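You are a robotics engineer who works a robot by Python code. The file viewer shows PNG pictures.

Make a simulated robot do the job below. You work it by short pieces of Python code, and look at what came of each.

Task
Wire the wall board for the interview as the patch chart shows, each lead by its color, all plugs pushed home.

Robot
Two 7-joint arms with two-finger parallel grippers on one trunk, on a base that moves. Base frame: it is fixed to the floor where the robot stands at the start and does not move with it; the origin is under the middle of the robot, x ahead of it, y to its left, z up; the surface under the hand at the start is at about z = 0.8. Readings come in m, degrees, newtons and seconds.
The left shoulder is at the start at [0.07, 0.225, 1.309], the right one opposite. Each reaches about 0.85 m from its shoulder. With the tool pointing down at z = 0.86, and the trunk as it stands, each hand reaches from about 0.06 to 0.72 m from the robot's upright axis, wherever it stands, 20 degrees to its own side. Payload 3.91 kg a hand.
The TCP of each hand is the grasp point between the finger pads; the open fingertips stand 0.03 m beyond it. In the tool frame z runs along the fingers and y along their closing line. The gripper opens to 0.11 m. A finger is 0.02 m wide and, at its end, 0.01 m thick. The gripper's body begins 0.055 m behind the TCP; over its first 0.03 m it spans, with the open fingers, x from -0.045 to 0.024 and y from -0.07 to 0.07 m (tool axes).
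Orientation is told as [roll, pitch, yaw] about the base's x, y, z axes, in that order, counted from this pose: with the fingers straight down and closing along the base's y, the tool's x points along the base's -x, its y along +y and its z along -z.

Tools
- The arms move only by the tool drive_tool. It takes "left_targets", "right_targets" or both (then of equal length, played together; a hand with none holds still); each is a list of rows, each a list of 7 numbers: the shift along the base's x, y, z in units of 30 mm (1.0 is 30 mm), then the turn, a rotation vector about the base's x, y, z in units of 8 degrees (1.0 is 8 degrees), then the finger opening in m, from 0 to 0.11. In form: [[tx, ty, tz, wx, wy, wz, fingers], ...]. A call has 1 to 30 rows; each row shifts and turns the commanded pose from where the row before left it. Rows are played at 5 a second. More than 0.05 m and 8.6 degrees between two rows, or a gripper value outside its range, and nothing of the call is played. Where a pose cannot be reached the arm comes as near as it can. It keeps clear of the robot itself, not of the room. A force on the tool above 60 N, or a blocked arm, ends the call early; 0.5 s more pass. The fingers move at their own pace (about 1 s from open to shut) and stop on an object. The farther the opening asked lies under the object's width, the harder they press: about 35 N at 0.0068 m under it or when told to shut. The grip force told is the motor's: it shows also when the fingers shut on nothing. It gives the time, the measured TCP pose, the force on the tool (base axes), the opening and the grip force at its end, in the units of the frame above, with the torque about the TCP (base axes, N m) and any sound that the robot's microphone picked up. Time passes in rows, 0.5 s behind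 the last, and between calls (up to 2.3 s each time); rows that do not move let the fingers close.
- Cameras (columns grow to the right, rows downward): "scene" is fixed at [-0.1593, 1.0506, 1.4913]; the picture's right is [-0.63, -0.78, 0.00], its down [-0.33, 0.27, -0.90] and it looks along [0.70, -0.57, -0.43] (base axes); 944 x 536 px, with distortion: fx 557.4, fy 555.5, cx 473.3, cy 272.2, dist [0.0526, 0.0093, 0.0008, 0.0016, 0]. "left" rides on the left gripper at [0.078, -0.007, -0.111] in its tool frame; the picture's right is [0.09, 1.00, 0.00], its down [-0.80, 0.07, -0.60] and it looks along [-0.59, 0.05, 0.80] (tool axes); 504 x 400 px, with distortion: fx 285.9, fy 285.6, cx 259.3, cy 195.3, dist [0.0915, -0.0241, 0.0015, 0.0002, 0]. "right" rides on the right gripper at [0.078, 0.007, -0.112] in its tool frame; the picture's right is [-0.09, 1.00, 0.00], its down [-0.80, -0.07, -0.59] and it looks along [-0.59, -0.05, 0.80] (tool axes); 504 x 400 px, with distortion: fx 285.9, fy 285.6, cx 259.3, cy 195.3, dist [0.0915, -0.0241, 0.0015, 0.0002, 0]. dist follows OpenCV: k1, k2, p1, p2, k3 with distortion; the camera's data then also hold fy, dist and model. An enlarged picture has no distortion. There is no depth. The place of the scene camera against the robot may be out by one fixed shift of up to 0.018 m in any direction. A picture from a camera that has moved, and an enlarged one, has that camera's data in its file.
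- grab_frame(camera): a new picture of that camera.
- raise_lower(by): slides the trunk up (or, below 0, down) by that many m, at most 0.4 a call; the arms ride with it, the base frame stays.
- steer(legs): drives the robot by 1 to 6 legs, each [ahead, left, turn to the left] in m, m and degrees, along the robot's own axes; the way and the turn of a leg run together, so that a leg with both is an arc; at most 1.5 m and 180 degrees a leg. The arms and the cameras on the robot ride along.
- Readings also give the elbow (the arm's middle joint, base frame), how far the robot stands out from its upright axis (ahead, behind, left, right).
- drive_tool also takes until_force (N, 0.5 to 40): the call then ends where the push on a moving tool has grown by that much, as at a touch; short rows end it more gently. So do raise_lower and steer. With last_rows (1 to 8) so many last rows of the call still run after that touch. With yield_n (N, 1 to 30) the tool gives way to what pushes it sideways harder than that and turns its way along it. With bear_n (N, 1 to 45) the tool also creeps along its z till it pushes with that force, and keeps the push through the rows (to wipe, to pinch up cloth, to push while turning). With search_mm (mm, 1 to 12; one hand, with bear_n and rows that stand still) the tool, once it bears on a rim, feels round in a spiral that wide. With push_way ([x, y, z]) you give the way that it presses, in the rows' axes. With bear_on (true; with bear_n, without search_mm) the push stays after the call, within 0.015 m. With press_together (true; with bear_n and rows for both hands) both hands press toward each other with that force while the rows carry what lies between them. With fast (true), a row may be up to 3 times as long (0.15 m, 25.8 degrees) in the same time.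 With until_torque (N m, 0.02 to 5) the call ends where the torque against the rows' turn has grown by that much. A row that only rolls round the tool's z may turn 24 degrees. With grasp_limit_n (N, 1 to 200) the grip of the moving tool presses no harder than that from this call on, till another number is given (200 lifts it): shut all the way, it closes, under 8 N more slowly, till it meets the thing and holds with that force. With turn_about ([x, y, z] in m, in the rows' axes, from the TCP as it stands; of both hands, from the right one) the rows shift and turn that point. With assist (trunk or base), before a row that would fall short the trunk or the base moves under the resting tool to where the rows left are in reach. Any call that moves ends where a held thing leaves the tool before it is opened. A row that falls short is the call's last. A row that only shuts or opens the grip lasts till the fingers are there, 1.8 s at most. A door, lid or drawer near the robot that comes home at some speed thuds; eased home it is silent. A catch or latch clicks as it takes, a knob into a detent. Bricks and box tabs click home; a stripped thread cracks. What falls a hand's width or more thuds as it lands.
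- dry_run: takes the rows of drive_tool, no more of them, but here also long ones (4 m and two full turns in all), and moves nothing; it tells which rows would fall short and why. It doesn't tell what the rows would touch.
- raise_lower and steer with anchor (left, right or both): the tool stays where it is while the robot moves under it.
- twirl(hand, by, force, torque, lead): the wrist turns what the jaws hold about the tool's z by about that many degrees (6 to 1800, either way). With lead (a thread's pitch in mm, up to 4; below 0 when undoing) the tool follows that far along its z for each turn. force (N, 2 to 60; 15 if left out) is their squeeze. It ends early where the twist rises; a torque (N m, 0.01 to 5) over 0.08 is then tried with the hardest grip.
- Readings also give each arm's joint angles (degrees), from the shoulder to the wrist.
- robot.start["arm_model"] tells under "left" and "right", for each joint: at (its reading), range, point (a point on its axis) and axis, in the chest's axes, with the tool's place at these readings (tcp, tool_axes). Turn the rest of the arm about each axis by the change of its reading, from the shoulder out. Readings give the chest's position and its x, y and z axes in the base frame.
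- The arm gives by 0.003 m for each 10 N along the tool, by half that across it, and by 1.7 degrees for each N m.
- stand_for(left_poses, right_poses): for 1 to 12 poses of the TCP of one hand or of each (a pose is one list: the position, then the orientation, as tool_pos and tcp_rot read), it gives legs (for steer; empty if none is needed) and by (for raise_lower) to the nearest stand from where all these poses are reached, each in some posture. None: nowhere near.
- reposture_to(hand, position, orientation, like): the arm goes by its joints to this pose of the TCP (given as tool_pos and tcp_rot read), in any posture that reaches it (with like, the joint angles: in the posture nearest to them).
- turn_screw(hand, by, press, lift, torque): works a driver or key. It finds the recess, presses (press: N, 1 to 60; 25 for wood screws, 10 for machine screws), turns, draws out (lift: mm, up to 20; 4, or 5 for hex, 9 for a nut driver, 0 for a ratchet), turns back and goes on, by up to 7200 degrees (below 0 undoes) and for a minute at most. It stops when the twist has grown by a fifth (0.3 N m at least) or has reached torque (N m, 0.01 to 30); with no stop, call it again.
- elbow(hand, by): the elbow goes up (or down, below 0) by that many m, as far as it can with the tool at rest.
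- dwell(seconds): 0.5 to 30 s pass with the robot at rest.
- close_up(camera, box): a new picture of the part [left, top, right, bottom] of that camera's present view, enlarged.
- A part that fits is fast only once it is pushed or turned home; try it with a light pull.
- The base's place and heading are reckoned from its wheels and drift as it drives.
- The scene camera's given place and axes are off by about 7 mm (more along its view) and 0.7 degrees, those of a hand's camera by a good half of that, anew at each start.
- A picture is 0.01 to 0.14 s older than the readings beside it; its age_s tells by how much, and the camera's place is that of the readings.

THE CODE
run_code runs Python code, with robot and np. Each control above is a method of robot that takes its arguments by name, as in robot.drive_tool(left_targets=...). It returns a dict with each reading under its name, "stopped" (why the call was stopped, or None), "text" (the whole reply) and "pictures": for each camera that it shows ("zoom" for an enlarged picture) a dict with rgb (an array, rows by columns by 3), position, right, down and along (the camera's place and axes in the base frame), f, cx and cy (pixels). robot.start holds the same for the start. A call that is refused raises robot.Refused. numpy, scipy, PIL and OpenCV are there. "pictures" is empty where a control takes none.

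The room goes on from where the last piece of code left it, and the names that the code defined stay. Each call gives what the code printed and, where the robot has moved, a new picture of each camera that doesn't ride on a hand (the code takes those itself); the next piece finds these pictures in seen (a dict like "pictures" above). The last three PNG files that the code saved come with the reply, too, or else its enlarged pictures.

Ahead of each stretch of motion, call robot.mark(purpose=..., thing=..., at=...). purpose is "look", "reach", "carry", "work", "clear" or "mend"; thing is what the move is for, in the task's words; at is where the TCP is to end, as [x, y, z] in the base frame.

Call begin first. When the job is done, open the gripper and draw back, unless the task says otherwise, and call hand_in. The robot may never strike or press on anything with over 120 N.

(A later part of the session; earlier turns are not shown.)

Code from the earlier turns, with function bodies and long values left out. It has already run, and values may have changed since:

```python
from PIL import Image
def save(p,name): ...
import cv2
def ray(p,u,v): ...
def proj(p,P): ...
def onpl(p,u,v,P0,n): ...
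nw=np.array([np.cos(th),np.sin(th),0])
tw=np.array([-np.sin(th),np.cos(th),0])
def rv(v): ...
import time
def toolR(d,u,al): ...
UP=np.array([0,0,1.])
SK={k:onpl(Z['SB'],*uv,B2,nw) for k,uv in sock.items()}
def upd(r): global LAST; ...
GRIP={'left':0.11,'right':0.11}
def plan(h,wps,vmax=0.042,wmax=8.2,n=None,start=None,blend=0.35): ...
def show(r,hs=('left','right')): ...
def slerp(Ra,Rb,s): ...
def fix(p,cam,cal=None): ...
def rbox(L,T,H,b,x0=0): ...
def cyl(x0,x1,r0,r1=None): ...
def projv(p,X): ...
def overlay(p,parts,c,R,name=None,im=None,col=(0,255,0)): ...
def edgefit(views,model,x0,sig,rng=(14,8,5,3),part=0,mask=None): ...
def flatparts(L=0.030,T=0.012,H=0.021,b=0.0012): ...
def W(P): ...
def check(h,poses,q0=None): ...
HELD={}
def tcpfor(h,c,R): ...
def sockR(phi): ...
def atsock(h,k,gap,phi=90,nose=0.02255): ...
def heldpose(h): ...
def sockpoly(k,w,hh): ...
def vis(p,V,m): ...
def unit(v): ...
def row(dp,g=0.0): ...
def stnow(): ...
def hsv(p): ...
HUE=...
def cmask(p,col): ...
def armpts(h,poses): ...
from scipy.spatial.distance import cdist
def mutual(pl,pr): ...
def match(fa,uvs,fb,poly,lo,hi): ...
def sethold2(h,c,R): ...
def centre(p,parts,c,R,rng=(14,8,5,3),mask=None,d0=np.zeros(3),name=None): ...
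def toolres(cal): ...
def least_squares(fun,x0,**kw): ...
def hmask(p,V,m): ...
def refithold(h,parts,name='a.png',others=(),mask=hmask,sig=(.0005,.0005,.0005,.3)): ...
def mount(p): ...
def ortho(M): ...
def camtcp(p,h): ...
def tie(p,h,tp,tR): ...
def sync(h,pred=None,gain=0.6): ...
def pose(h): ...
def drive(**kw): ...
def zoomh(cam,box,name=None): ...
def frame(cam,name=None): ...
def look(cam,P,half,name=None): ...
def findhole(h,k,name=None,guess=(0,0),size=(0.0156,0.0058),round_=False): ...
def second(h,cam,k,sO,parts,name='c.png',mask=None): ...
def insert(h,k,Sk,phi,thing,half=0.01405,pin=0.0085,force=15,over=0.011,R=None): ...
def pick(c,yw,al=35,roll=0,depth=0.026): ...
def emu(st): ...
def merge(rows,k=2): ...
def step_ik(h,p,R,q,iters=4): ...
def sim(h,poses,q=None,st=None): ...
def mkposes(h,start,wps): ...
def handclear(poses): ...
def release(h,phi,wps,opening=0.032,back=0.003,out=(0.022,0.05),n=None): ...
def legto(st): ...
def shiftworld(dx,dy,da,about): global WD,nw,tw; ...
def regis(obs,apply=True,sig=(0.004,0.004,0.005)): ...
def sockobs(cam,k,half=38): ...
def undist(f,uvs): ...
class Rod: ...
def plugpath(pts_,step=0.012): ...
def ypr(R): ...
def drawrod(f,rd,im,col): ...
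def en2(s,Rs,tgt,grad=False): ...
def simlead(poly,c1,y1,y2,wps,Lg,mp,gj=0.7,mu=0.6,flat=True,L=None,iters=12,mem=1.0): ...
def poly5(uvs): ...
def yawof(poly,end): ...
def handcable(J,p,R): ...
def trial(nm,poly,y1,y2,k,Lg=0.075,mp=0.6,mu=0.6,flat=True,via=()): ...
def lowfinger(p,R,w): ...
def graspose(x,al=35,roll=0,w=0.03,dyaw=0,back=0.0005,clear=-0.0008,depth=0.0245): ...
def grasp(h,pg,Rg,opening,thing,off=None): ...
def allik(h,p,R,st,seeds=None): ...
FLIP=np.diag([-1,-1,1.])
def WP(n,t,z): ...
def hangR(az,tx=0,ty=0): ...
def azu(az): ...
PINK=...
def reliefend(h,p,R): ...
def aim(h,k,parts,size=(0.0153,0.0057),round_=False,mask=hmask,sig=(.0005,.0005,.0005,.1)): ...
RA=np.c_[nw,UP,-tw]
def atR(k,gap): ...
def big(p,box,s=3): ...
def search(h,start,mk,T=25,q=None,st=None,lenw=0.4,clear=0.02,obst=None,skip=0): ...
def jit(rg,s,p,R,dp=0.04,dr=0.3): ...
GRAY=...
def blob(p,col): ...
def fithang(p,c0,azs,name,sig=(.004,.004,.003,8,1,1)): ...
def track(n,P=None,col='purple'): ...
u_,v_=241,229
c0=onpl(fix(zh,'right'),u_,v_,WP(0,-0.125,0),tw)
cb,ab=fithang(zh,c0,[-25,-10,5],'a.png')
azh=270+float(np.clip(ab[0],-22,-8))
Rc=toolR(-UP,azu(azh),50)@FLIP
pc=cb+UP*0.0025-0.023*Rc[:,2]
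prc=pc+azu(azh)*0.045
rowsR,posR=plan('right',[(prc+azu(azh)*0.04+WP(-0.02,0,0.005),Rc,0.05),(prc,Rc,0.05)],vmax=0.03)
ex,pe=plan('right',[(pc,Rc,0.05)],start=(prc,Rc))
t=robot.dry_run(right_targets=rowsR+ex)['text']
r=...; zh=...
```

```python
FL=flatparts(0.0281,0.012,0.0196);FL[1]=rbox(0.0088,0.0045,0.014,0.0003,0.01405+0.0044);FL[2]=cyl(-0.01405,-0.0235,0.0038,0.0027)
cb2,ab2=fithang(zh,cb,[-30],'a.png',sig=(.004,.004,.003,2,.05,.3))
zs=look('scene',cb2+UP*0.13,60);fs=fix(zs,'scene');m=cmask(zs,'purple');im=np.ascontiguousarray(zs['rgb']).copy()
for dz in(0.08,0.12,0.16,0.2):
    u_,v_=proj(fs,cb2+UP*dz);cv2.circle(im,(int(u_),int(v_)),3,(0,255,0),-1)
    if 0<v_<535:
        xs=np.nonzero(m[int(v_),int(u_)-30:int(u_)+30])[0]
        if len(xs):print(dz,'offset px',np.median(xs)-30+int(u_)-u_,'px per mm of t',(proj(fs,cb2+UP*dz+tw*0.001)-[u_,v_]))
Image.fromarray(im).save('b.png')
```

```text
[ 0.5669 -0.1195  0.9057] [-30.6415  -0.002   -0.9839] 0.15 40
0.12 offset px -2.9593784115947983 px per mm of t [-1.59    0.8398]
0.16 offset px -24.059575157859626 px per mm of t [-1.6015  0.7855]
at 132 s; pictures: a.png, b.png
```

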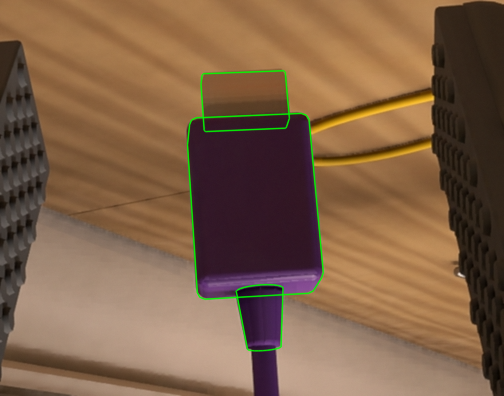

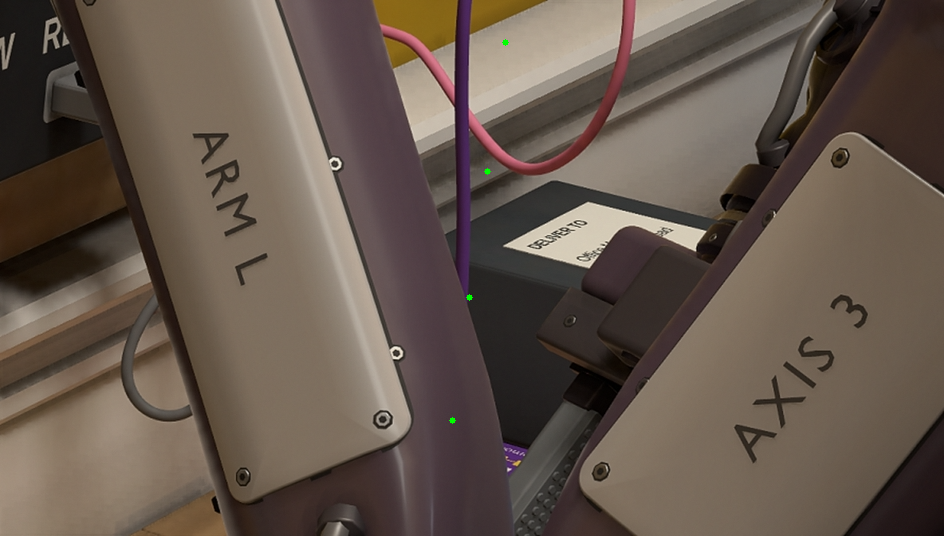

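```python
def catch(h,cH,RH,azh,thing,w=0.046):
    d=RH[:,0];u=RH[:,1]*np.sign(RH[:,1]@azu(azh));Rc=toolR(d,u,50)@FLIP;pc=cH-d*0.003-0.0235*Rc[:,2]
    robot.mark(purpose='reach',thing=thing,at=[float(a) for a in pc])
    rows,_=plan(h,[(pc+u*0.025,Rc,w),(pc,Rc,w-0.004)],vmax=0.016,wmax=4);rows+=[row([0,0,0],0.0)]
    r=drive(**{h+'_targets':rows});show(r,(h,))
    HELD[h]=(Rc.T@(cH-pc),Rc.T@np.c_[d,u,np.cross(d,u)])
    c,R=heldpose(h);f=fix(look(h,c,55),h);x,e,n=edgefit([f],lambda x:(FL,c+R@x,R),np.zeros(3),np.array([.002,.001,.001]),rng=(14,8,5,3));overlay(f,FL,c+R@x,R,'a.png')
    HELD[h]=(HELD[h][0]+HELD[h][1]@x,HELD[h][1]);print('in hand shift',x,HELD[h][0])
catch('right',cb2,hangR(*ab2),240,'purple lead, hanging second plug')
p2,R2_=atsock('left','LIVE',0.042);p0,R0_=pose('left')
rowsL,posL=plan('left',[(p2+tw*0.04-nw*0.02+UP*0.02,slerp(R0_,R2_,0.85),0),(p2,R2_,0)],vmax=0.03);ex,pe=plan('left',[(*atsock('left','LIVE',-0.014),0)],start=(p2,R2_))
print('span',np.round([np.linalg.norm(reliefend('left',*a)-reliefend('right',*pose('right'))) for a in [pose('left')]+posL+pe],3))
check('left',posL+pe);mutual(posL+pe,[pose('right')]*len(posL+pe));print(len(rowsL),robot.dry_run(left_targets=rowsL+ex)['text'])
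```

```text
stopped: None t 134.5
right [0.5742, -0.0402, 0.9268] [-0.9, -40.0, 68.8] F [-0.2, 1.5, 0.4] M [0.0, 0.02, 0.0] w 0.019 35.7 q [71.6, 38.8, -106.1, 111.9, -26.2, -18.1, 73.4] el [0.4418, -0.4612, 1.2219]
  >> right joints allow a turn about the tool's z of: [150.0, -270.0]
in hand shift [-0.0004  0.0018 -0.0003] [ 0.003  -0.0003  0.0244]
span [0.401 0.391 0.373 0.356 0.34  0.327 0.322 0.323 0.323 0.329 0.339 0.344]
clear {('hand', 'boxes'): (0.014, 10)} q end [ 23.  11. -17. 108. -37. -21. 125.]
between arms [0.21 0.19 0.17 0.15 0.13 0.1  0.09 0.09 0.1  0.11 0.12]
8 every row is in reach
at 135 s; pictures: scene, a.png
```

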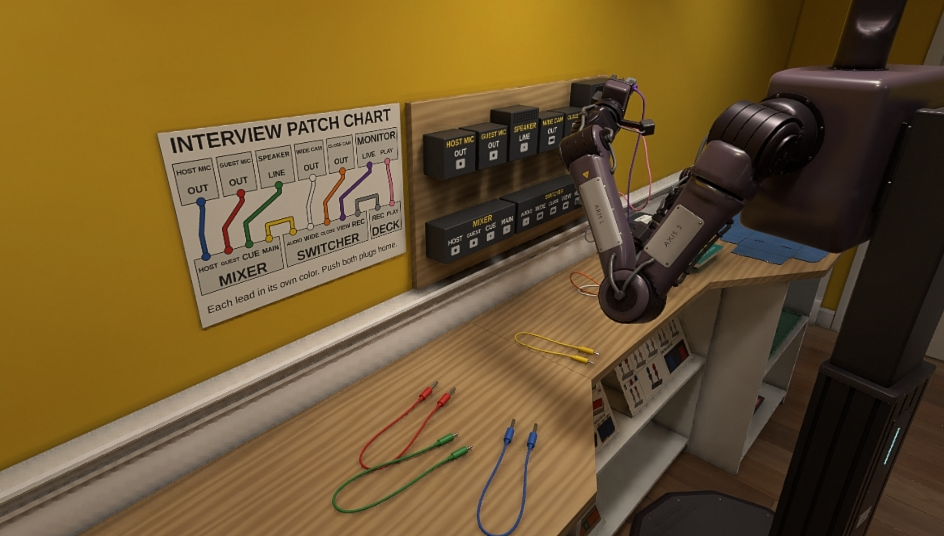

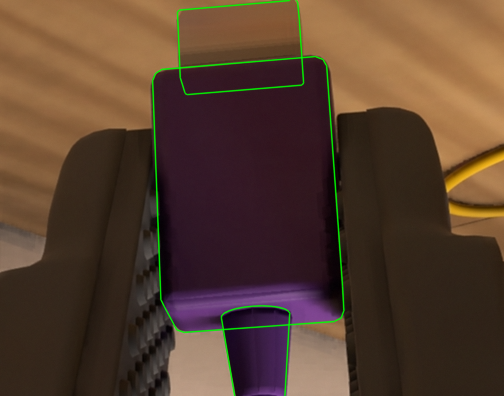

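```python
robot.mark(purpose='carry',thing='purple lead to MONITOR LIVE',at=[float(a) for a in atsock('left','LIVE',-0.0085)[0]])
r=drive(left_targets=rowsL);show(r,('left',))
sO=aim('left','LIVE',FL)
```

```text
stopped: None t 136.6
left [0.6976, -0.1122, 1.2158] [-90.2, -0.1, 39.7] F [0.4, 0.5, -0.8] M [0.02, 0.0, 0.0] w 0.0108 35.5 q [14.4, 11.2, -19.3, 119.6, -33.3, -26.2, 123.7] el [0.3386, 0.2184, 1.0286]
  >> left joints allow a turn about the tool's z of: [330.0, -60.0]
in hand [ 0.0036 -0.0007 -0.0077 -0.0142] 0.36 26 [ 0.0029 -0.0005  0.0174]
hole t,z mm -0.5 -0.0 score 0.98
rel own [-0.0734  0.0049  0.0013] axis [1.     0.0031 0.003 ] [-0.0031  1.     -0.0041]
at 137 s; pictures: scene, a.png, b.png
```

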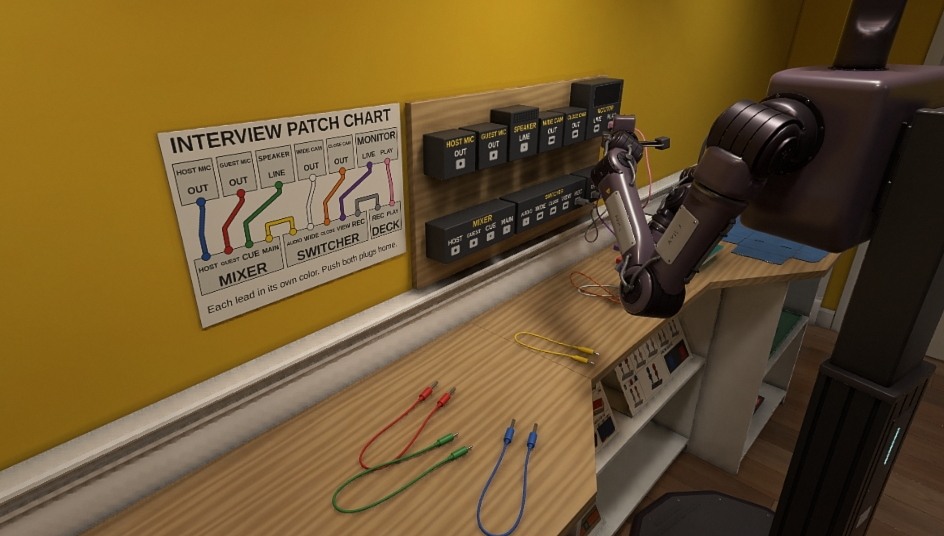

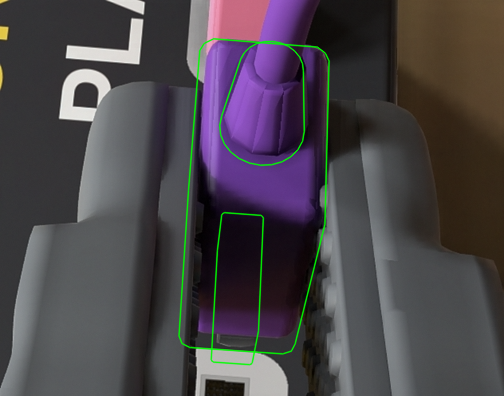

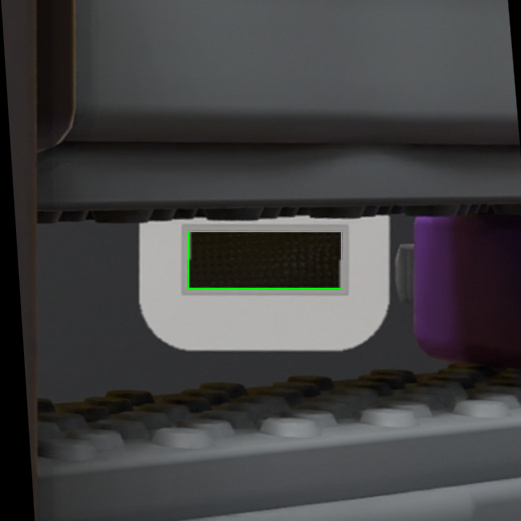

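```python
def refithold(h,parts,name='a.png',others=(),mask=hmask,sig=(.0005,.0005,.0005,.1),rng=(16,10,6,4)):
    tp,tR=pose(h);ct,Rt=HELD[h];c,_=heldpose(h)
    fs=[fix(look(h,c,45),h)]+[fix(look(o,c,70 if o=='scene' else 42),o) for o in others]
    def m(x): return parts,tp+tR@(ct+x[:3]),tR@rv([0,np.radians(x[3]),0])@Rt
    x,e,n=edgefit(fs,m,np.zeros(4),np.array(sig),rng=rng,mask=mask)
    HELD[h]=(ct+x[:3],rv([0,np.radians(x[3]),0])@Rt);print('in hand',x,round(e,2),n,HELD[h][0])
    for f,nm in zip(fs,[name,'b.png','c.png']):overlay(f,*m(x),nm)
def aim(h,k,parts,size=(0.0153,0.0057),round_=False,mask=hmask,sig=(.0002,.0003,.0002,.05)):
    refithold(h,parts,mask=mask,sig=sig,rng=(5,4));s=findhole(h,k,'b.png',size=size,round_=round_);c,R=heldpose(h);print('rel own',W(c-s['mid']),'axis',W(R[:,0]),W(R[:,2]));return s
HELD['left']=(np.array([-0.0007,0.0002,0.0252]),HELD['left'][1]);sO=aim('left','LIVE',FL)
```

```text
in hand [0.     0.0001 0.0003 0.0027] 0.28 26 [-0.0007  0.0003  0.0255]
hole t,z mm -0.5 -0.0 score 0.98
rel own [-0.0662 -0.0002  0.0006] axis [1.     0.0031 0.003 ] [-0.0031  1.     -0.0041]
at 137 s; pictures: a.png, b.png
```

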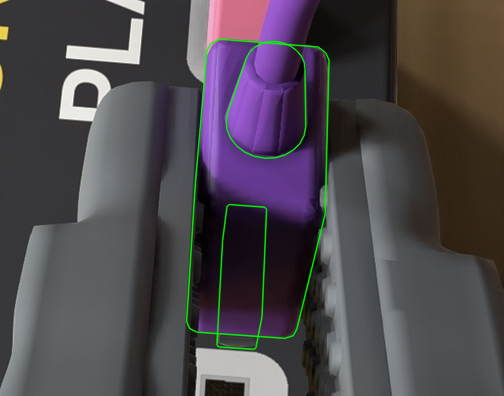

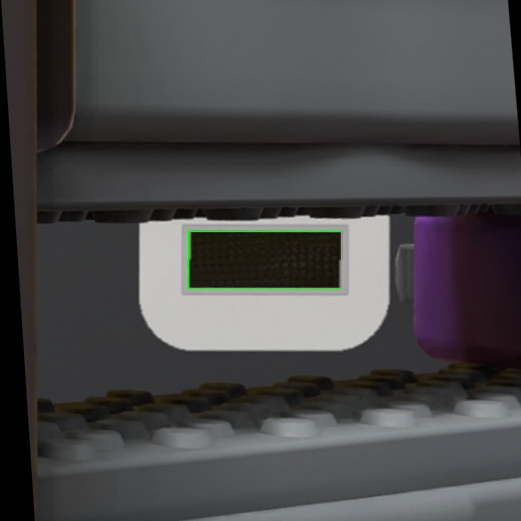

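```python
r=insert('left','LIVE',sO['mid']+tw*0.0008,90,'push purple plug home in MONITOR LIVE')
look('left',SK['LIVE'],55,'a.png')
def pad(rows,poses,n): return rows+[row([0,0,0],rows[-1][6])]*(n-len(rows)),poses+[poses[-1]]*(n-len(poses))
def delay(rows,poses,k,h): return [row([0,0,0],GRIP[h])]*k+rows,[pose(h)]*k+poses
tpl,tRl=pose('left');Rv=rv([0,0,np.radians(-17)])@tRl
rowsL,posL=release('left',90,[(WP(0.655,0.0,1.17),slerp(tRl,Rv,0.7),0.032),(WP(0.645,0.075,1.05),Rv,0.032)],back=0.001)
tp,tR=pose('right');p2,R2_=atR('VIEW',0.035)
rowsR,posR=plan('right',[(WP(0.56,-0.15,0.98),slerp(tR,R2_,0.55),0),(p2-nw*0.04,R2_,0),(p2,R2_,0)]);rowsR,posR=delay(rowsR,posR,2,'right')
n=max(len(rowsL),len(rowsR));rowsL,posL=pad(rowsL,posL,n);rowsR,posR=pad(rowsR,posR,n)
ex,pe=plan('right',[(*atR('VIEW',-0.014),0)],start=(p2,R2_));e1=SK['LIVE']-nw*0.039
print('span',np.round([np.linalg.norm(e1-reliefend('right',*b)) for b in posR],3))
check('left',posL);check('right',posR+pe);mutual(posL,posR);print(np.array([handcable(o,p,R) for p,R in posR+pe for o in(PINK,GRAY)]).min(0))
print(n,robot.dry_run(left_targets=rowsL+[row([0,0,0],0.032)]*len(ex),right_targets=rowsR+ex)['text'])
```

```text
stopped: stopped in row 20 (left hand): the force on the tool changed by as much as was asked; the commanded pose now lies on the row's line, as far along as the tool got t 141.4
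left [0.7522, -0.1032, 1.2156] [-89.9, -0.2, 39.0] F [-4.8, 0.3, 1.6] M [-0.03, -0.02, -0.06] w 0.0108 35.3 q [22.5, 10.8, -16.8, 108.5, -37.4, -21.4, 124.9] el [0.3825, 0.216, 1.0418]
  >> left joints allow a turn about the tool's z of: [340.0, -60.0] | heard: snap | stopped in row 20 (left hand): the force on the tool changed by as much as was asked; the commanded pose now lies on the row's line, as far along as the tool got
rel [-0.0131 -0.0015 -0.0002] home at -0.01405 F [-4.6916  1.0577  1.6   ]
span [0.342 0.342 0.34  0.336 0.333 0.329 0.325 0.322 0.318 0.314 0.309 0.303 0.296 0.288 0.279 0.269 0.26  0.25  0.24  0.229 0.22  0.218]
clear {('hand', 'boxes'): (0.019, 1)} q end [-11.  42.  14.  97. -65.  39. 110.]
clear {('hand', 'boxes'): (0.035, 24)} q end [ 110.   -1. -125.   95.  -47.  -33.   -8.]
between arms [0.12 0.12 0.12 0.12 0.13 0.14 0.15 0.16 0.16 0.16 0.15 0.16 0.16 0.15 0.15 0.14 0.14 0.13 0.13 0.12 0.11 0.11]
[0.052 0.025 0.059]
22 every row is in reach
at 141 s; pictures: scene, a.png
```

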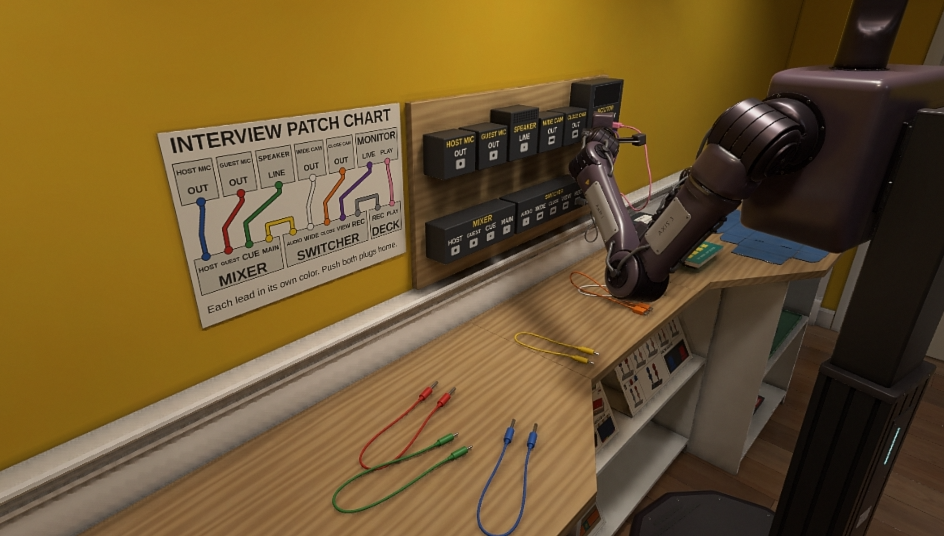

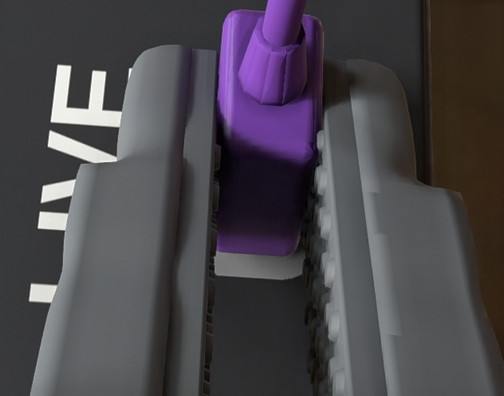

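```python
import copy
def handcable2(J,p,R,h,w=0.019,skip=0.02):
    P=np.vstack([np.linspace(a,b,4) for a,b in zip(J[:-1],J[1:])]);X=(P-p)@R;s=1 if h=='right' else -1
    def bd(lo,hi):d=np.maximum(np.array(lo)-X,X-np.array(hi));return np.where((d<0).all(1),d.max(1),np.linalg.norm(np.maximum(d,0),axis=1)).min()
    return np.array([min(bd([-.01,w/2,-.055],[.01,w/2+.016,.03]),bd([-.01,-w/2-.016,-.055],[.01,-w/2,.03])),min(bd([-.024,-.07,-.105],[.024,.07,-.055]),bd([-.045,-.022,-.105],[0,.022,-.062])),bd([.02,s*.007-.02,-.145],[.108,s*.007+.02,-.098]),bd([-.042,-.042,-.24],[.042,.042,-.105])])
def hungrod(k,h,L=0.405,Lg=0.075,N=14):
    c,R=heldpose(h);rd=Rod(L,Lg,0.0001,N=N);rd.base(SK[k]-nw*0.014,sockR(90));a=rd.p0;b=c-R[:,0]*0.025
    rd.init([a,a-nw*0.03-UP*0.01,(a+b)/2-UP*0.05+nw*0.02,b-R[:,0]*0.04+nw*0.01,b],R)
    # no twist: carry the frame along the lead
    Rp=rd.R0
    for i in range(rd.N+1):
        t=rd.Rs[i][:,0];ax=np.cross(Rp[:,0],t);Rp=rv(unit(ax)*np.arccos(np.clip(Rp[:,0]@t,-1,1)))@Rp if np.linalg.norm(ax)>1e-6 else Rp;rd.Rs[i]=Rp
    off=R.T@rd.Rs[-1];rd.solve((c,R@off),60);return rd,off
def sweep(rd,off,h,poses):
    rd=copy.deepcopy(rd);ct,Rt=HELD[h];out=[]
    for p,R in poses:
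        rd.solve((p+R@ct,R@Rt@off),14);out.append(handcable2(rd.geom(rd.Rs)[0],p,R,h))
    return np.array(out),rd
rd0,off=hungrod('LIVE','right');print(W(rd0.geom(rd0.Rs)[0][::2]).round(3).tolist())
def cpose(c,R): ct,Rt=HELD['right'];return c-R@ct,R
for nm,wp in [('direct',[(WP(0.56,-0.15,0.98),slerp(tR,R2_,0.55),0),(p2-nw*0.04,R2_,0),(p2,R2_,0)]),
 ('high',[(*cpose(WP(0.54,-0.11,1.05),slerp(tR,R2_,0.15)),0),(*cpose(WP(0.55,-0.11,1.10),slerp(tR,R2_,0.6)),0),(*cpose(WP(0.60,-0.11,1.07),R2_),0),(p2,R2_,0)]),
 ('higher',[(*cpose(WP(0.54,-0.13,1.10),slerp(tR,R2_,0.1)),0),(*cpose(WP(0.55,-0.14,1.16),slerp(tR,R2_,0.6)),0),(*cpose(WP(0.59,-0.11,1.10),R2_),0),(p2,R2_,0)])]:
    P=mkposes('right',(tp,tR),wp);D,rd=sweep(rd0,off,'right',P);Q,e,m=sim('right',P);print(nm,len(P),'ik',round(e,4),m.min().round());print((D.T*1000).round().astype(int));print(W(rd.geom(rd.Rs)[0][::2]).round(3).tolist())
```

```text
[[0.713, -0.242, 1.215], [0.668, -0.251, 1.182], [0.649, -0.263, 1.129], [0.637, -0.266, 1.072], [0.62, -0.246, 1.022], [0.597, -0.202, 0.993], [0.577, -0.15, 0.976], [0.567, -0.121, 0.93]]
direct 20 ik 0.0003 21.0
[[  9   8   6   6  10  10  10  10  10  10  10  10  10  10  10  10  10  10  10  10]
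 [-11 -20 -19 -22 -23 -22 -20 -20 -22 -23 -21 -21 -10  -3   8  21  35  41  43  43]
 [ 60  49  33  17   5  -2  -7  -8 -10 -10  -5   3  18  37  54  70  85  99  94  92]
 [ 37  29  17   2  -1  -1  -2  -1   2   7  12  20  36  52  61  67  74  80  81  80]]
[[0.713, -0.242, 1.215], [0.664, -0.249, 1.186], [0.631, -0.257, 1.139], [0.603, -0.257, 1.089], [0.583, -0.238, 1.039], [0.586, -0.191, 1.007], [0.619, -0.145, 1.016], [0.669, -0.128, 1.034]]
high 22 ik 0.0005 8.0
[[  9   5  -3   0   7  -2  -6  -1   4   9   9   9  10  10  10  10  10  10  10  10  10  10]
 [ -8  -6  -1  -1   0   1   3   6  10  16  21  27  31  35  39  42  44  45  46  44  44  43]
 [ 61  54  47  42  42  44  46  50  57  65  74  83  90  95  99 101 102 103 104 104  96  92]
 [ 42  46  47  49  49  51  53  56  60  66  72  77  80  83  85  86  88  89  88  87  83  80]]
[[0.713, -0.242, 1.215], [0.664, -0.249, 1.186], [0.631, -0.257, 1.139], [0.603, -0.257, 1.089], [0.583, -0.238, 1.039], [0.586, -0.191, 1.007], [0.619, -0.145, 1.016], [0.669, -0.128, 1.034]]
higher 24 ik 0.0005 7.0
[[  9   5  -1  -5   4   2  -6  -2   3   7   9   9  10  10  10  10  10  10  10  10  10  10  10  10]
 [ -8  -4   2   4   7   8   9  12  18  23  28  33  38  43  45  46  46  47  47  47  47  46  44  43]
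 [ 62  58  52  48  48  49  52  56  64  73  82  90  97 100 102 103 104 104 105 105 105 104  95  92]
 [ 43  49  52  54  55  56  59  62  68  73  78  83  87  90  93  94  94  94  94  94  91  88  84  80]]
[[0.713, -0.242, 1.215], [0.664, -0.249, 1.186], [0.631, -0.257, 1.139], [0.603, -0.257, 1.089], [0.583, -0.238, 1.039], [0.586, -0.191, 1.007], [0.619, -0.145, 1.016], [0.669, -0.128, 1.034]]
at 141 s; pictures: none, as the robot has not moved
```

```python
def turnsearch(rd0,off,k,T=100,obst=(),seed=0):
    tp,tR=pose('right');p2,R2_=atR(k,0.035);t_=SK[k]@tw;c,_=heldpose('right');cw=W(c);out=[];rg=np.random.default_rng(seed);t0=time.time()
    mu=np.r_[cw[0]-0.025,cw[1]-0.01,1.06,0,0,0, 0.55,t_,1.12,0,0,0];sd=np.r_[.025,.04,.04,.35,.35,.35,.025,.04,.04,.35,.35,.35];bx=mu;bs=-1e9;i=0
    while time.time()-t0<T:
        x=bx+sd*rg.normal(0,1,12)*(0 if i==0 else rg.choice([0.3,0.6,1]));i+=1
        wp=[(*cpose(WP(*x[:3]),rv(x[3:6])@slerp(tR,R2_,0.15)),0),(*cpose(WP(*x[6:9]),rv(x[9:])@slerp(tR,R2_,0.6)),0),(*cpose(WP(0.61,t_+0.008,1.065),R2_),0),(p2,R2_,0)]
        P=mkposes('right',(tp,tR),wp)
        if len(P)>27:continue
        Q,e,m=sim('right',P)
        if e>0.002 or m.min()<4:continue
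        oc=min([handcable(o,p,R).min() for o in obst for p,R in P]+[9])
        if oc<0.008:continue
        D,_=sweep(rd0,off,'right',P);D=np.minimum(D,[0.008,0.015,0.025,0.02])
        L=np.linalg.norm(np.diff([tp]+[p for p,R in P],axis=0),axis=1).sum()
        sc=1000*D[1:].mean(0).sum()+1000*D[2:].min(0).sum()-0.6*len(P)-25*L
        if sc>bs:bs,bx=sc,x;out=(wp,D,len(P),L,m.min())
    print(i,'tried; rows',out[2],'len',round(out[3],3),'margin',out[4].round());print((out[1].T*1000).round().astype(int));print(bx);return out[0]
wpR=turnsearch(rd0,off,'VIEW',90,obst=(PINK,GRAY))
```

```text
153 tried; rows 22 len 0.255 margin 5.0
[[ 8  8  8  8  8  8  8  8  8  8  8  8  8  8  8  8  8  8  8  8  8  8]
 [-7  7 15 15 15 15 15 15 15 15 15 15 15 15 15 15 15 15 15 15 15 15]
 [25 25 25 25 25 25 25 25 25 25 25 25 25 25 25 25 25 25 25 25 25 25]
 [20 20 20 20 20 20 20 20 20 20 20 20 20 20 20 20 20 20 20 20 20 20]]
[ 0.5679 -0.145   1.0088 -0.5177  0.2376 -0.0114  0.5807 -0.1417  1.0396  0.1122 -0.0106 -0.4466]
at 141 s; pictures: none, as the robot has not moved
```

```python
def both(rowsL,posL,wpR,k,dl=3):
    rowsR,posR=plan('right',wpR);rowsR,posR=delay(rowsR,posR,dl,'right');n=max(len(rowsL),len(rowsR));rowsL,posL=pad(rowsL,posL,n);rowsR,posR=pad(rowsR,posR,n)
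    ex,pe=plan('right',[(*atR(k,-0.014),0)],start=wpR[-1][:2],vmax=0.05,n=2);check('left',posL);check('right',posR+pe)
    d=[cdist(a,b).min() for a,b in zip(armpts('left',posL),armpts('right',posR))];print('between arms',np.round(d,2))
    t=robot.dry_run(left_targets=rowsL+[row([0,0,0],rowsL[-1][6])]*len(ex),right_targets=rowsR+ex)['text'];print(n,t)
    return rowsL,rowsR,t.startswith('every') and min(d)>0.06
rowsL,posL=release('left',90,[(WP(0.655,0.0,1.17),slerp(tRl,Rv,0.7),0.032),(WP(0.645,0.08,1.05),Rv,0.032)],back=0.0015)
rowsL,rowsR,ok=both(rowsL,posL,wpR,'VIEW',4)
if ok:
    robot.mark(purpose='carry',thing='purple lead to SWITCHER VIEW',at=[float(a) for a in atR('VIEW',-0.0085)[0]])
    r=drive(left_targets=rowsL,right_targets=rowsR);show(r);frame('left','a.png');zoomh('scene',[540,100,700,260],'b.png')
```

```text
clear {('hand', 'boxes'): (0.019, 0)} q end [-11.  42.  14.  97. -65.  40. 110.]
clear {('hand', 'boxes'): (0.035, 27)} q end [ 111.   -2. -127.   95.  -46.  -32.   -7.]
between arms [0.12 0.12 0.12 0.13 0.14 0.13 0.14 0.13 0.12 0.13 0.14 0.16 0.17 0.18 0.17 0.17 0.16 0.16 0.16 0.15 0.16 0.16 0.15 0.13 0.12 0.12]
26 every row is in reach
stopped: None t 148.1
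left [0.6255, 0.1807, 1.05] [-89.8, 0.0, 22.1] F [-0.3, 0.5, 0.6] M [-0.01, 0.03, 0.0] w 0.0318 0.0 q [-12.1, 41.2, 16.2, 98.3, -65.7, 38.5, 110.7] el [0.2275, 0.3724, 1.0866]
right [0.6881, -0.0197, 1.0468] [-0.2, 49.8, -171.0] F [0.1, -0.5, 0.0] M [0.0, 0.03, 0.01] w 0.0189 35.1 q [118.2, -5.1, -129.7, 106.1, -48.0, -33.1, 6.7] el [0.4924, -0.2534, 1.4354]
  >> left joints allow a turn about the tool's z of: [320.0, -60.0] | right joints allow a turn about the tool's z of: [360.0, -50.0]
at 148 s; pictures: scene, a.png, b.png
```

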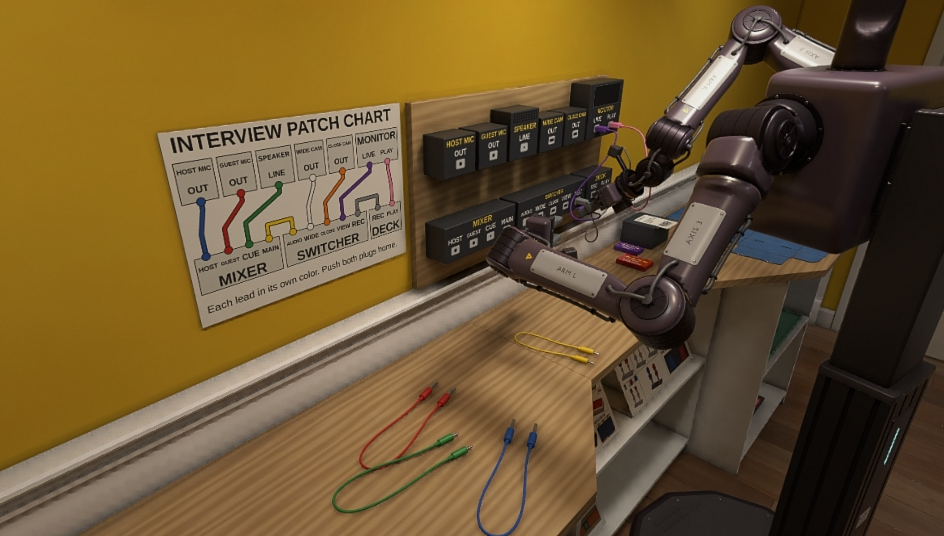

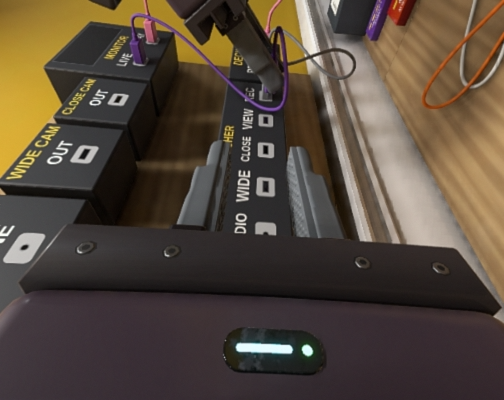

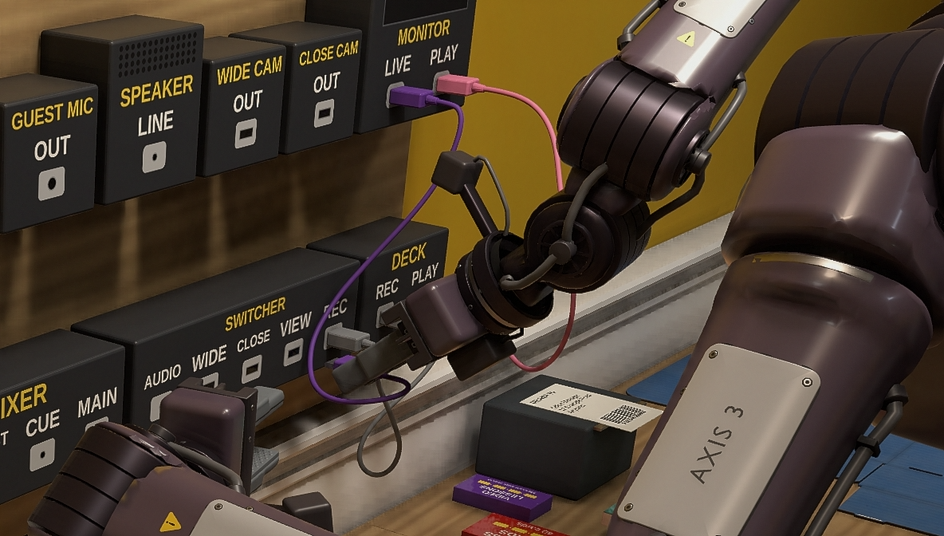

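```python
pR=frame('right','a.png');zl=zoomh('left',[170,10,320,130],'b.png');zs=zoomh('scene',[560,150,650,230],'c.png')
```

```text
at 148 s; pictures: a.png, b.png, c.png
```

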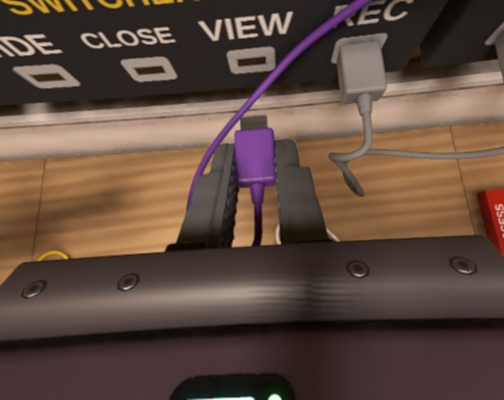

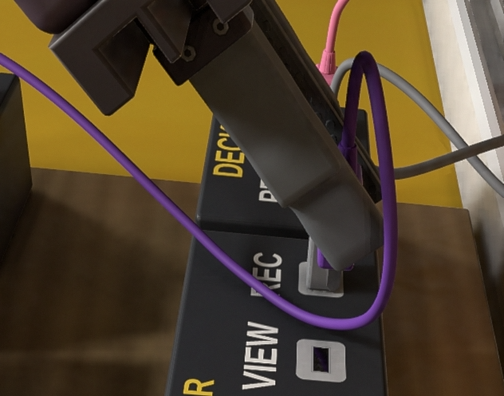

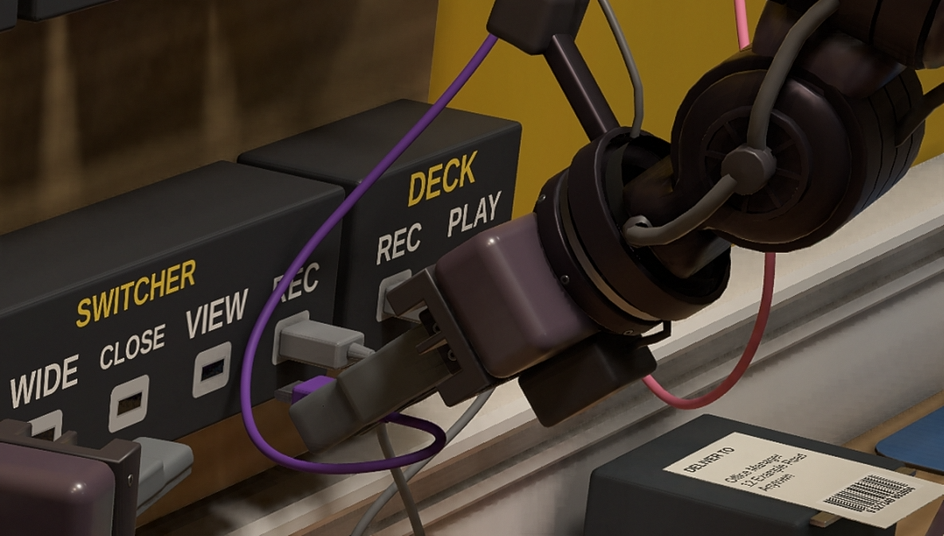

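```python
c,R=heldpose('right');print('plug',W(c))
cab=match(fix(pR,'right'),[(350,10),(310,42),(280,70),(250,102),(222,135),(203,165),(191,200)],fix(zl,'left'),[(0,62),(60,108),(120,160),(180,218),(240,275),(290,312),(335,325),(370,314),(388,270),(390,200),(380,110),(368,60)],0.05,0.3)
print((W(cab-c)*1000).round())
def aimR(k):
    c,R=heldpose('right');pa=look('right',c+nw*0.008,42);fa=fix(pa,'right');pb=look('left',c-nw*0.002,42);fb=fix(pb,'left')
    im=overlay(fa,FL,c,R,'a.png');im=overlay(fb,FL[1:],c,R)
    cr=lambda a:cv2.resize(a[40:360,150:350],None,fx=2.2,fy=2.2,interpolation=cv2.INTER_CUBIC)
    Image.fromarray(np.hstack([cr(im),cr(np.clip(np.asarray(pb['rgb'])*1.8,0,255).astype('uint8'))])).save('b.png')
    print('left px per mm of z',(proj(fb,c+UP*0.001)-proj(fb,c))*2.2,'of n',(proj(fb,c+nw*0.001)-proj(fb,c))*2.2)
    for nm,P in(('tip',c+R[:,0]*0.0228),('relief end',c-R[:,0]*0.0235)):print(nm,((proj(fb,P)-[150,40])*2.2).round(1))
    return findhole('right',k,'c.png'),findhole('left',k)
sa,sb=aimR('VIEW')
```

```text
plug [ 0.6962 -0.1283  1.0335]
[ 0.754  -0.0514  1.0765] 0.2
[ 0.7692 -0.0387  1.0427] 0.1
[ 0.7587 -0.0243  1.0345] 0.2
[ 0.7434 -0.0088  1.0269] 0.2
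[0.7245 0.0059 1.022 ] 1.0
[0.7059 0.0144 1.0212] 0.3
[0.6849 0.0175 1.0228] 0.9
[[ 40. -42.  43.]
 [ 57. -32.   9.]
 [ 49. -16.   1.]
 [ 36.   2.  -7.]
 [ 20.  19. -12.]
 [  3.  31. -12.]
 [-17.  37. -11.]]
left px per mm of z [-11.9927  -1.1132] of n [-1.4808 11.4951]
tip [185.6 617. ]
relief end [252.5  79.9]
hole t,z mm -1.4 0.1 score 0.98
hole t,z mm -2.4 0.5 score 0.97
at 148 s; pictures: a.png, b.png, c.png
```

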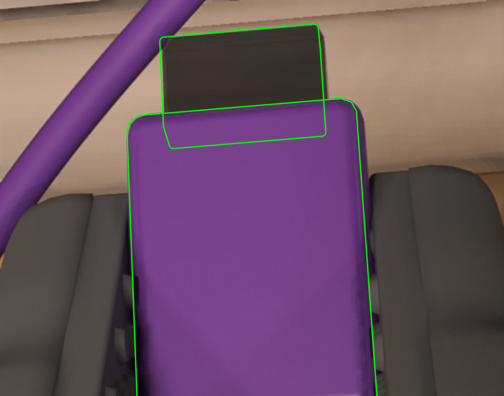

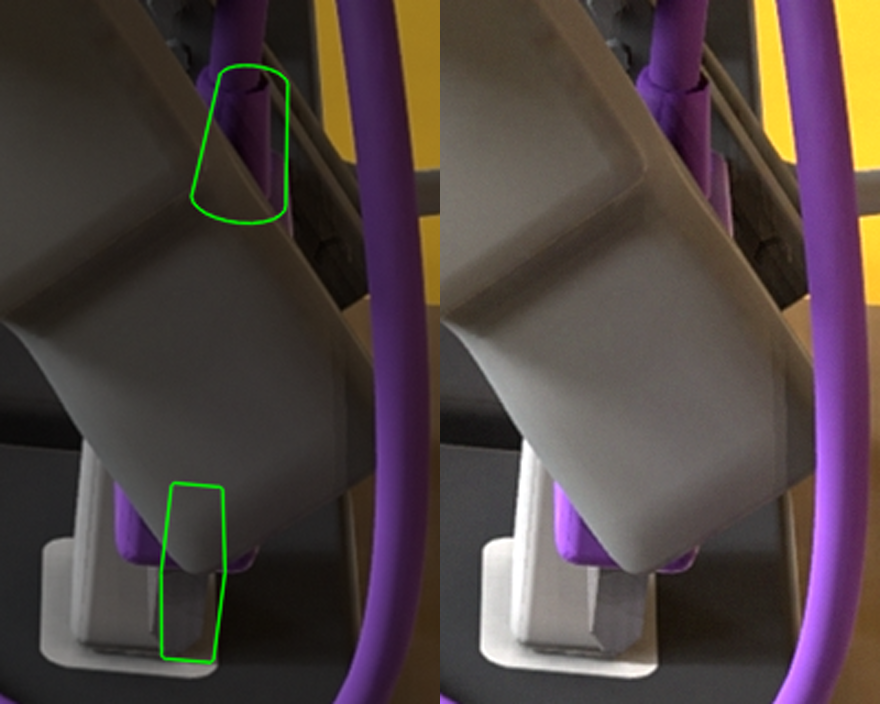

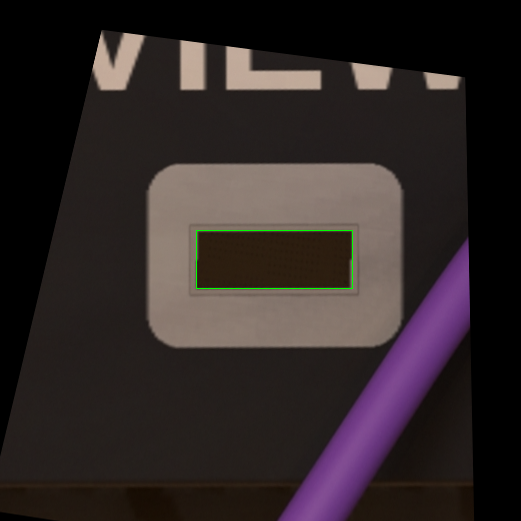

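```python
def dens(poly): poly=np.array(poly,float);return np.vstack([np.linspace(a,b,30) for a,b in zip(poly[:-1],poly[1:])])
pl1=dens([(0,62),(60,108),(120,160),(180,218),(240,275),(290,312),(335,325),(370,314),(388,270),(390,200),(380,110),(368,60)]);pl2=dens([(492,38),(430,115),(360,190),(300,262),(262,320),(246,375),(247,415),(265,450),(300,466),(360,468),(420,459),(441,440)])
f1,f2_,f0=fix(zl,'left'),fix(zs,'scene'),fix(pR,'right')
for uv in [(350,10),(310,42),(280,70),(265,86),(250,102),(235,119),(222,135),(203,165),(191,200)]:
    o,d=ray(f0,*uv);X=o+d*np.linspace(0.05,0.3,600)[:,None];D=cdist(projv(f1,X),pl1).min(1)+cdist(projv(f2_,X),pl2).min(1);j=D.argmin();print(uv,(W(X[j]-c)*1000).round(),D[j].round(1))
```

```text
(350, 10) [ 50. -45.  33.] 2.7
(310, 42) [ 55. -31.  12.] 3.3
(280, 70) [ 49. -16.   1.] 0.9
(265, 86) [44. -7. -4.] 1.3
(250, 102) [36.  2. -7.] 3.6
(235, 119) [ 28.  11. -10.] 3.9
(222, 135) [ 20.  19. -12.] 2.9
(203, 165) [  3.  31. -13.] 3.8
(191, 200) [-17.  37. -11.] 2.1
at 148 s; pictures: none, as the robot has not moved
```

```python
obsP=np.array([c+WP(*a)/1000 for a in[(50,-45,33),(49,-16,1),(28,11,-10),(3,31,-13),(-17,37,-11)]])
def rodfrom(poly,k,h,twist,L=0.405,Lg=0.085,N=20):
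    c,R=heldpose(h);rd=Rod(L,Lg,0.0001,N=N);rd.base(SK[k]-nw*0.014,sockR(90));rd.init([rd.p0,*poly,c-R[:,0]*0.025],R);Rp=rd.R0
    for i in range(rd.N+1):
        t=rd.Rs[i][:,0];ax=np.cross(Rp[:,0],t);Rp=rv(unit(ax)*np.arccos(np.clip(Rp[:,0]@t,-1,1)))@Rp if np.linalg.norm(ax)>1e-6 else Rp;rd.Rs[i]=Rp@rv([np.radians(twist)*(i+1)/(N+1),0,0])
    off=R.T@rd.Rs[-1];rd.solve((c,R@off),120);return rd,off
poly=[WP(0.69,-0.24,1.185),WP(0.72,-0.21,1.12),*obsP,c+WP(-42,27,-6)/1000,c+WP(-44,7,0)/1000];fits=[]
for tws in(-270,-180,-90,0,90,180,270):
    rd,of=rodfrom(poly,'LIVE','right',tws);J=rd.geom(rd.Rs)[0];e=cdist(obsP,dens(J)).min(1);print(tws,(e*1000).round());fits.append((e.mean(),rd,of))
_,rdf,offf=min(fits,key=lambda a:a[0]);ct,Rt=HELD['right']
def under(rd,c):
    X=W(dens(rd.geom(rd.Rs)[0])[:-90]-c)*1000;return [X[np.argmin(np.abs(X[:,1]-t)+1e3*(X[:,0]<-10))].round().tolist() for t in(15,0,-12,-25)]
print(under(rdf,c))
for d in[(0,0,20),(0,0,40),(0,-20,20),(0,20,20),(-30,0,30)]:
    rd=copy.deepcopy(rdf)
    for s in np.linspace(0.25,1,4):rd.solve((c+WP(*d)/1000*s,R@offf),25)
    print(d,under(rd,c+WP(*d)/1000))
```

```text
-270 [93. 76. 55. 44. 39.]
-180 [94. 76. 55. 44. 39.]
-90 [94. 76. 55. 44. 39.]
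0 [93. 76. 55. 44. 39.]
90 [93. 76. 55. 44. 39.]
180 [94. 76. 55. 44. 40.]
270 [94. 76. 55. 44. 40.]
[[17.0, -114.0, 181.0], [17.0, -114.0, 181.0], [17.0, -114.0, 181.0], [17.0, -114.0, 181.0]]
(0, 0, 20) [[17.0, -114.0, 161.0], [17.0, -114.0, 161.0], [17.0, -114.0, 161.0], [17.0, -114.0, 161.0]]
(0, 0, 40) [[17.0, -114.0, 141.0], [17.0, -114.0, 141.0], [17.0, -114.0, 141.0], [17.0, -114.0, 141.0]]
(0, -20, 20) [[17.0, -94.0, 161.0], [17.0, -94.0, 161.0], [17.0, -94.0, 161.0], [17.0, -94.0, 161.0]]
(0, 20, 20) [[17.0, -134.0, 161.0], [17.0, -134.0, 161.0], [17.0, -134.0, 161.0], [17.0, -134.0, 161.0]]
(-30, 0, 30) [[47.0, -114.0, 151.0], [47.0, -114.0, 151.0], [47.0, -114.0, 151.0], [47.0, -114.0, 151.0]]
at 148 s; pictures: none, as the robot has not moved
```

```python
tp,tR=pose('right');cN=c+UP*0.0011-tw*0.0002;RN=rv(tw*np.radians(0.7))@R;HELD['right']=(tR.T@(cN-tp),tR.T@RN)
SV=SK['VIEW']-tw*0.0013+UP*0.0004
pe_,Re_=tcpfor('right',SV-nw*(0.02285+0.004),RA)
rows,poses=plan('right',[(tp+UP*0.035+nw*0.004+tw*0.008,Re_,0),(pe_+UP*0.035+tw*0.008,Re_,0),(pe_,Re_,0)],vmax=0.012);check('right',poses)
robot.mark(purpose='carry',thing='purple lead to SWITCHER VIEW, over its own cable',at=[float(a) for a in pe_])
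r=drive(right_targets=rows);show(r,('right',))
look('right',SV,90,'a.png');look('left',SV-nw*0.02,60,'b.png');look('scene',SV-nw*0.02,45,'c.png');
```

```text
clear {('hand', 'boxes'): (0.055, 5)} q end [ 117.   -6. -131.  100.  -44.  -31.    2.]
stopped: None t 150.4
right [0.7144, -0.0166, 1.0474] [0.2, 50.9, -170.6] F [-0.6, -0.2, 0.4] M [0.01, 0.0, 0.0] w 0.0189 35.1 q [114.8, -3.3, -128.7, 100.9, -46.8, -33.6, 0.1] el [0.498, -0.2611, 1.422]
  >> right joints allow a turn about the tool's z of: [360.0, -60.0]
at 150 s; pictures: scene, a.png, b.png, c.png
```

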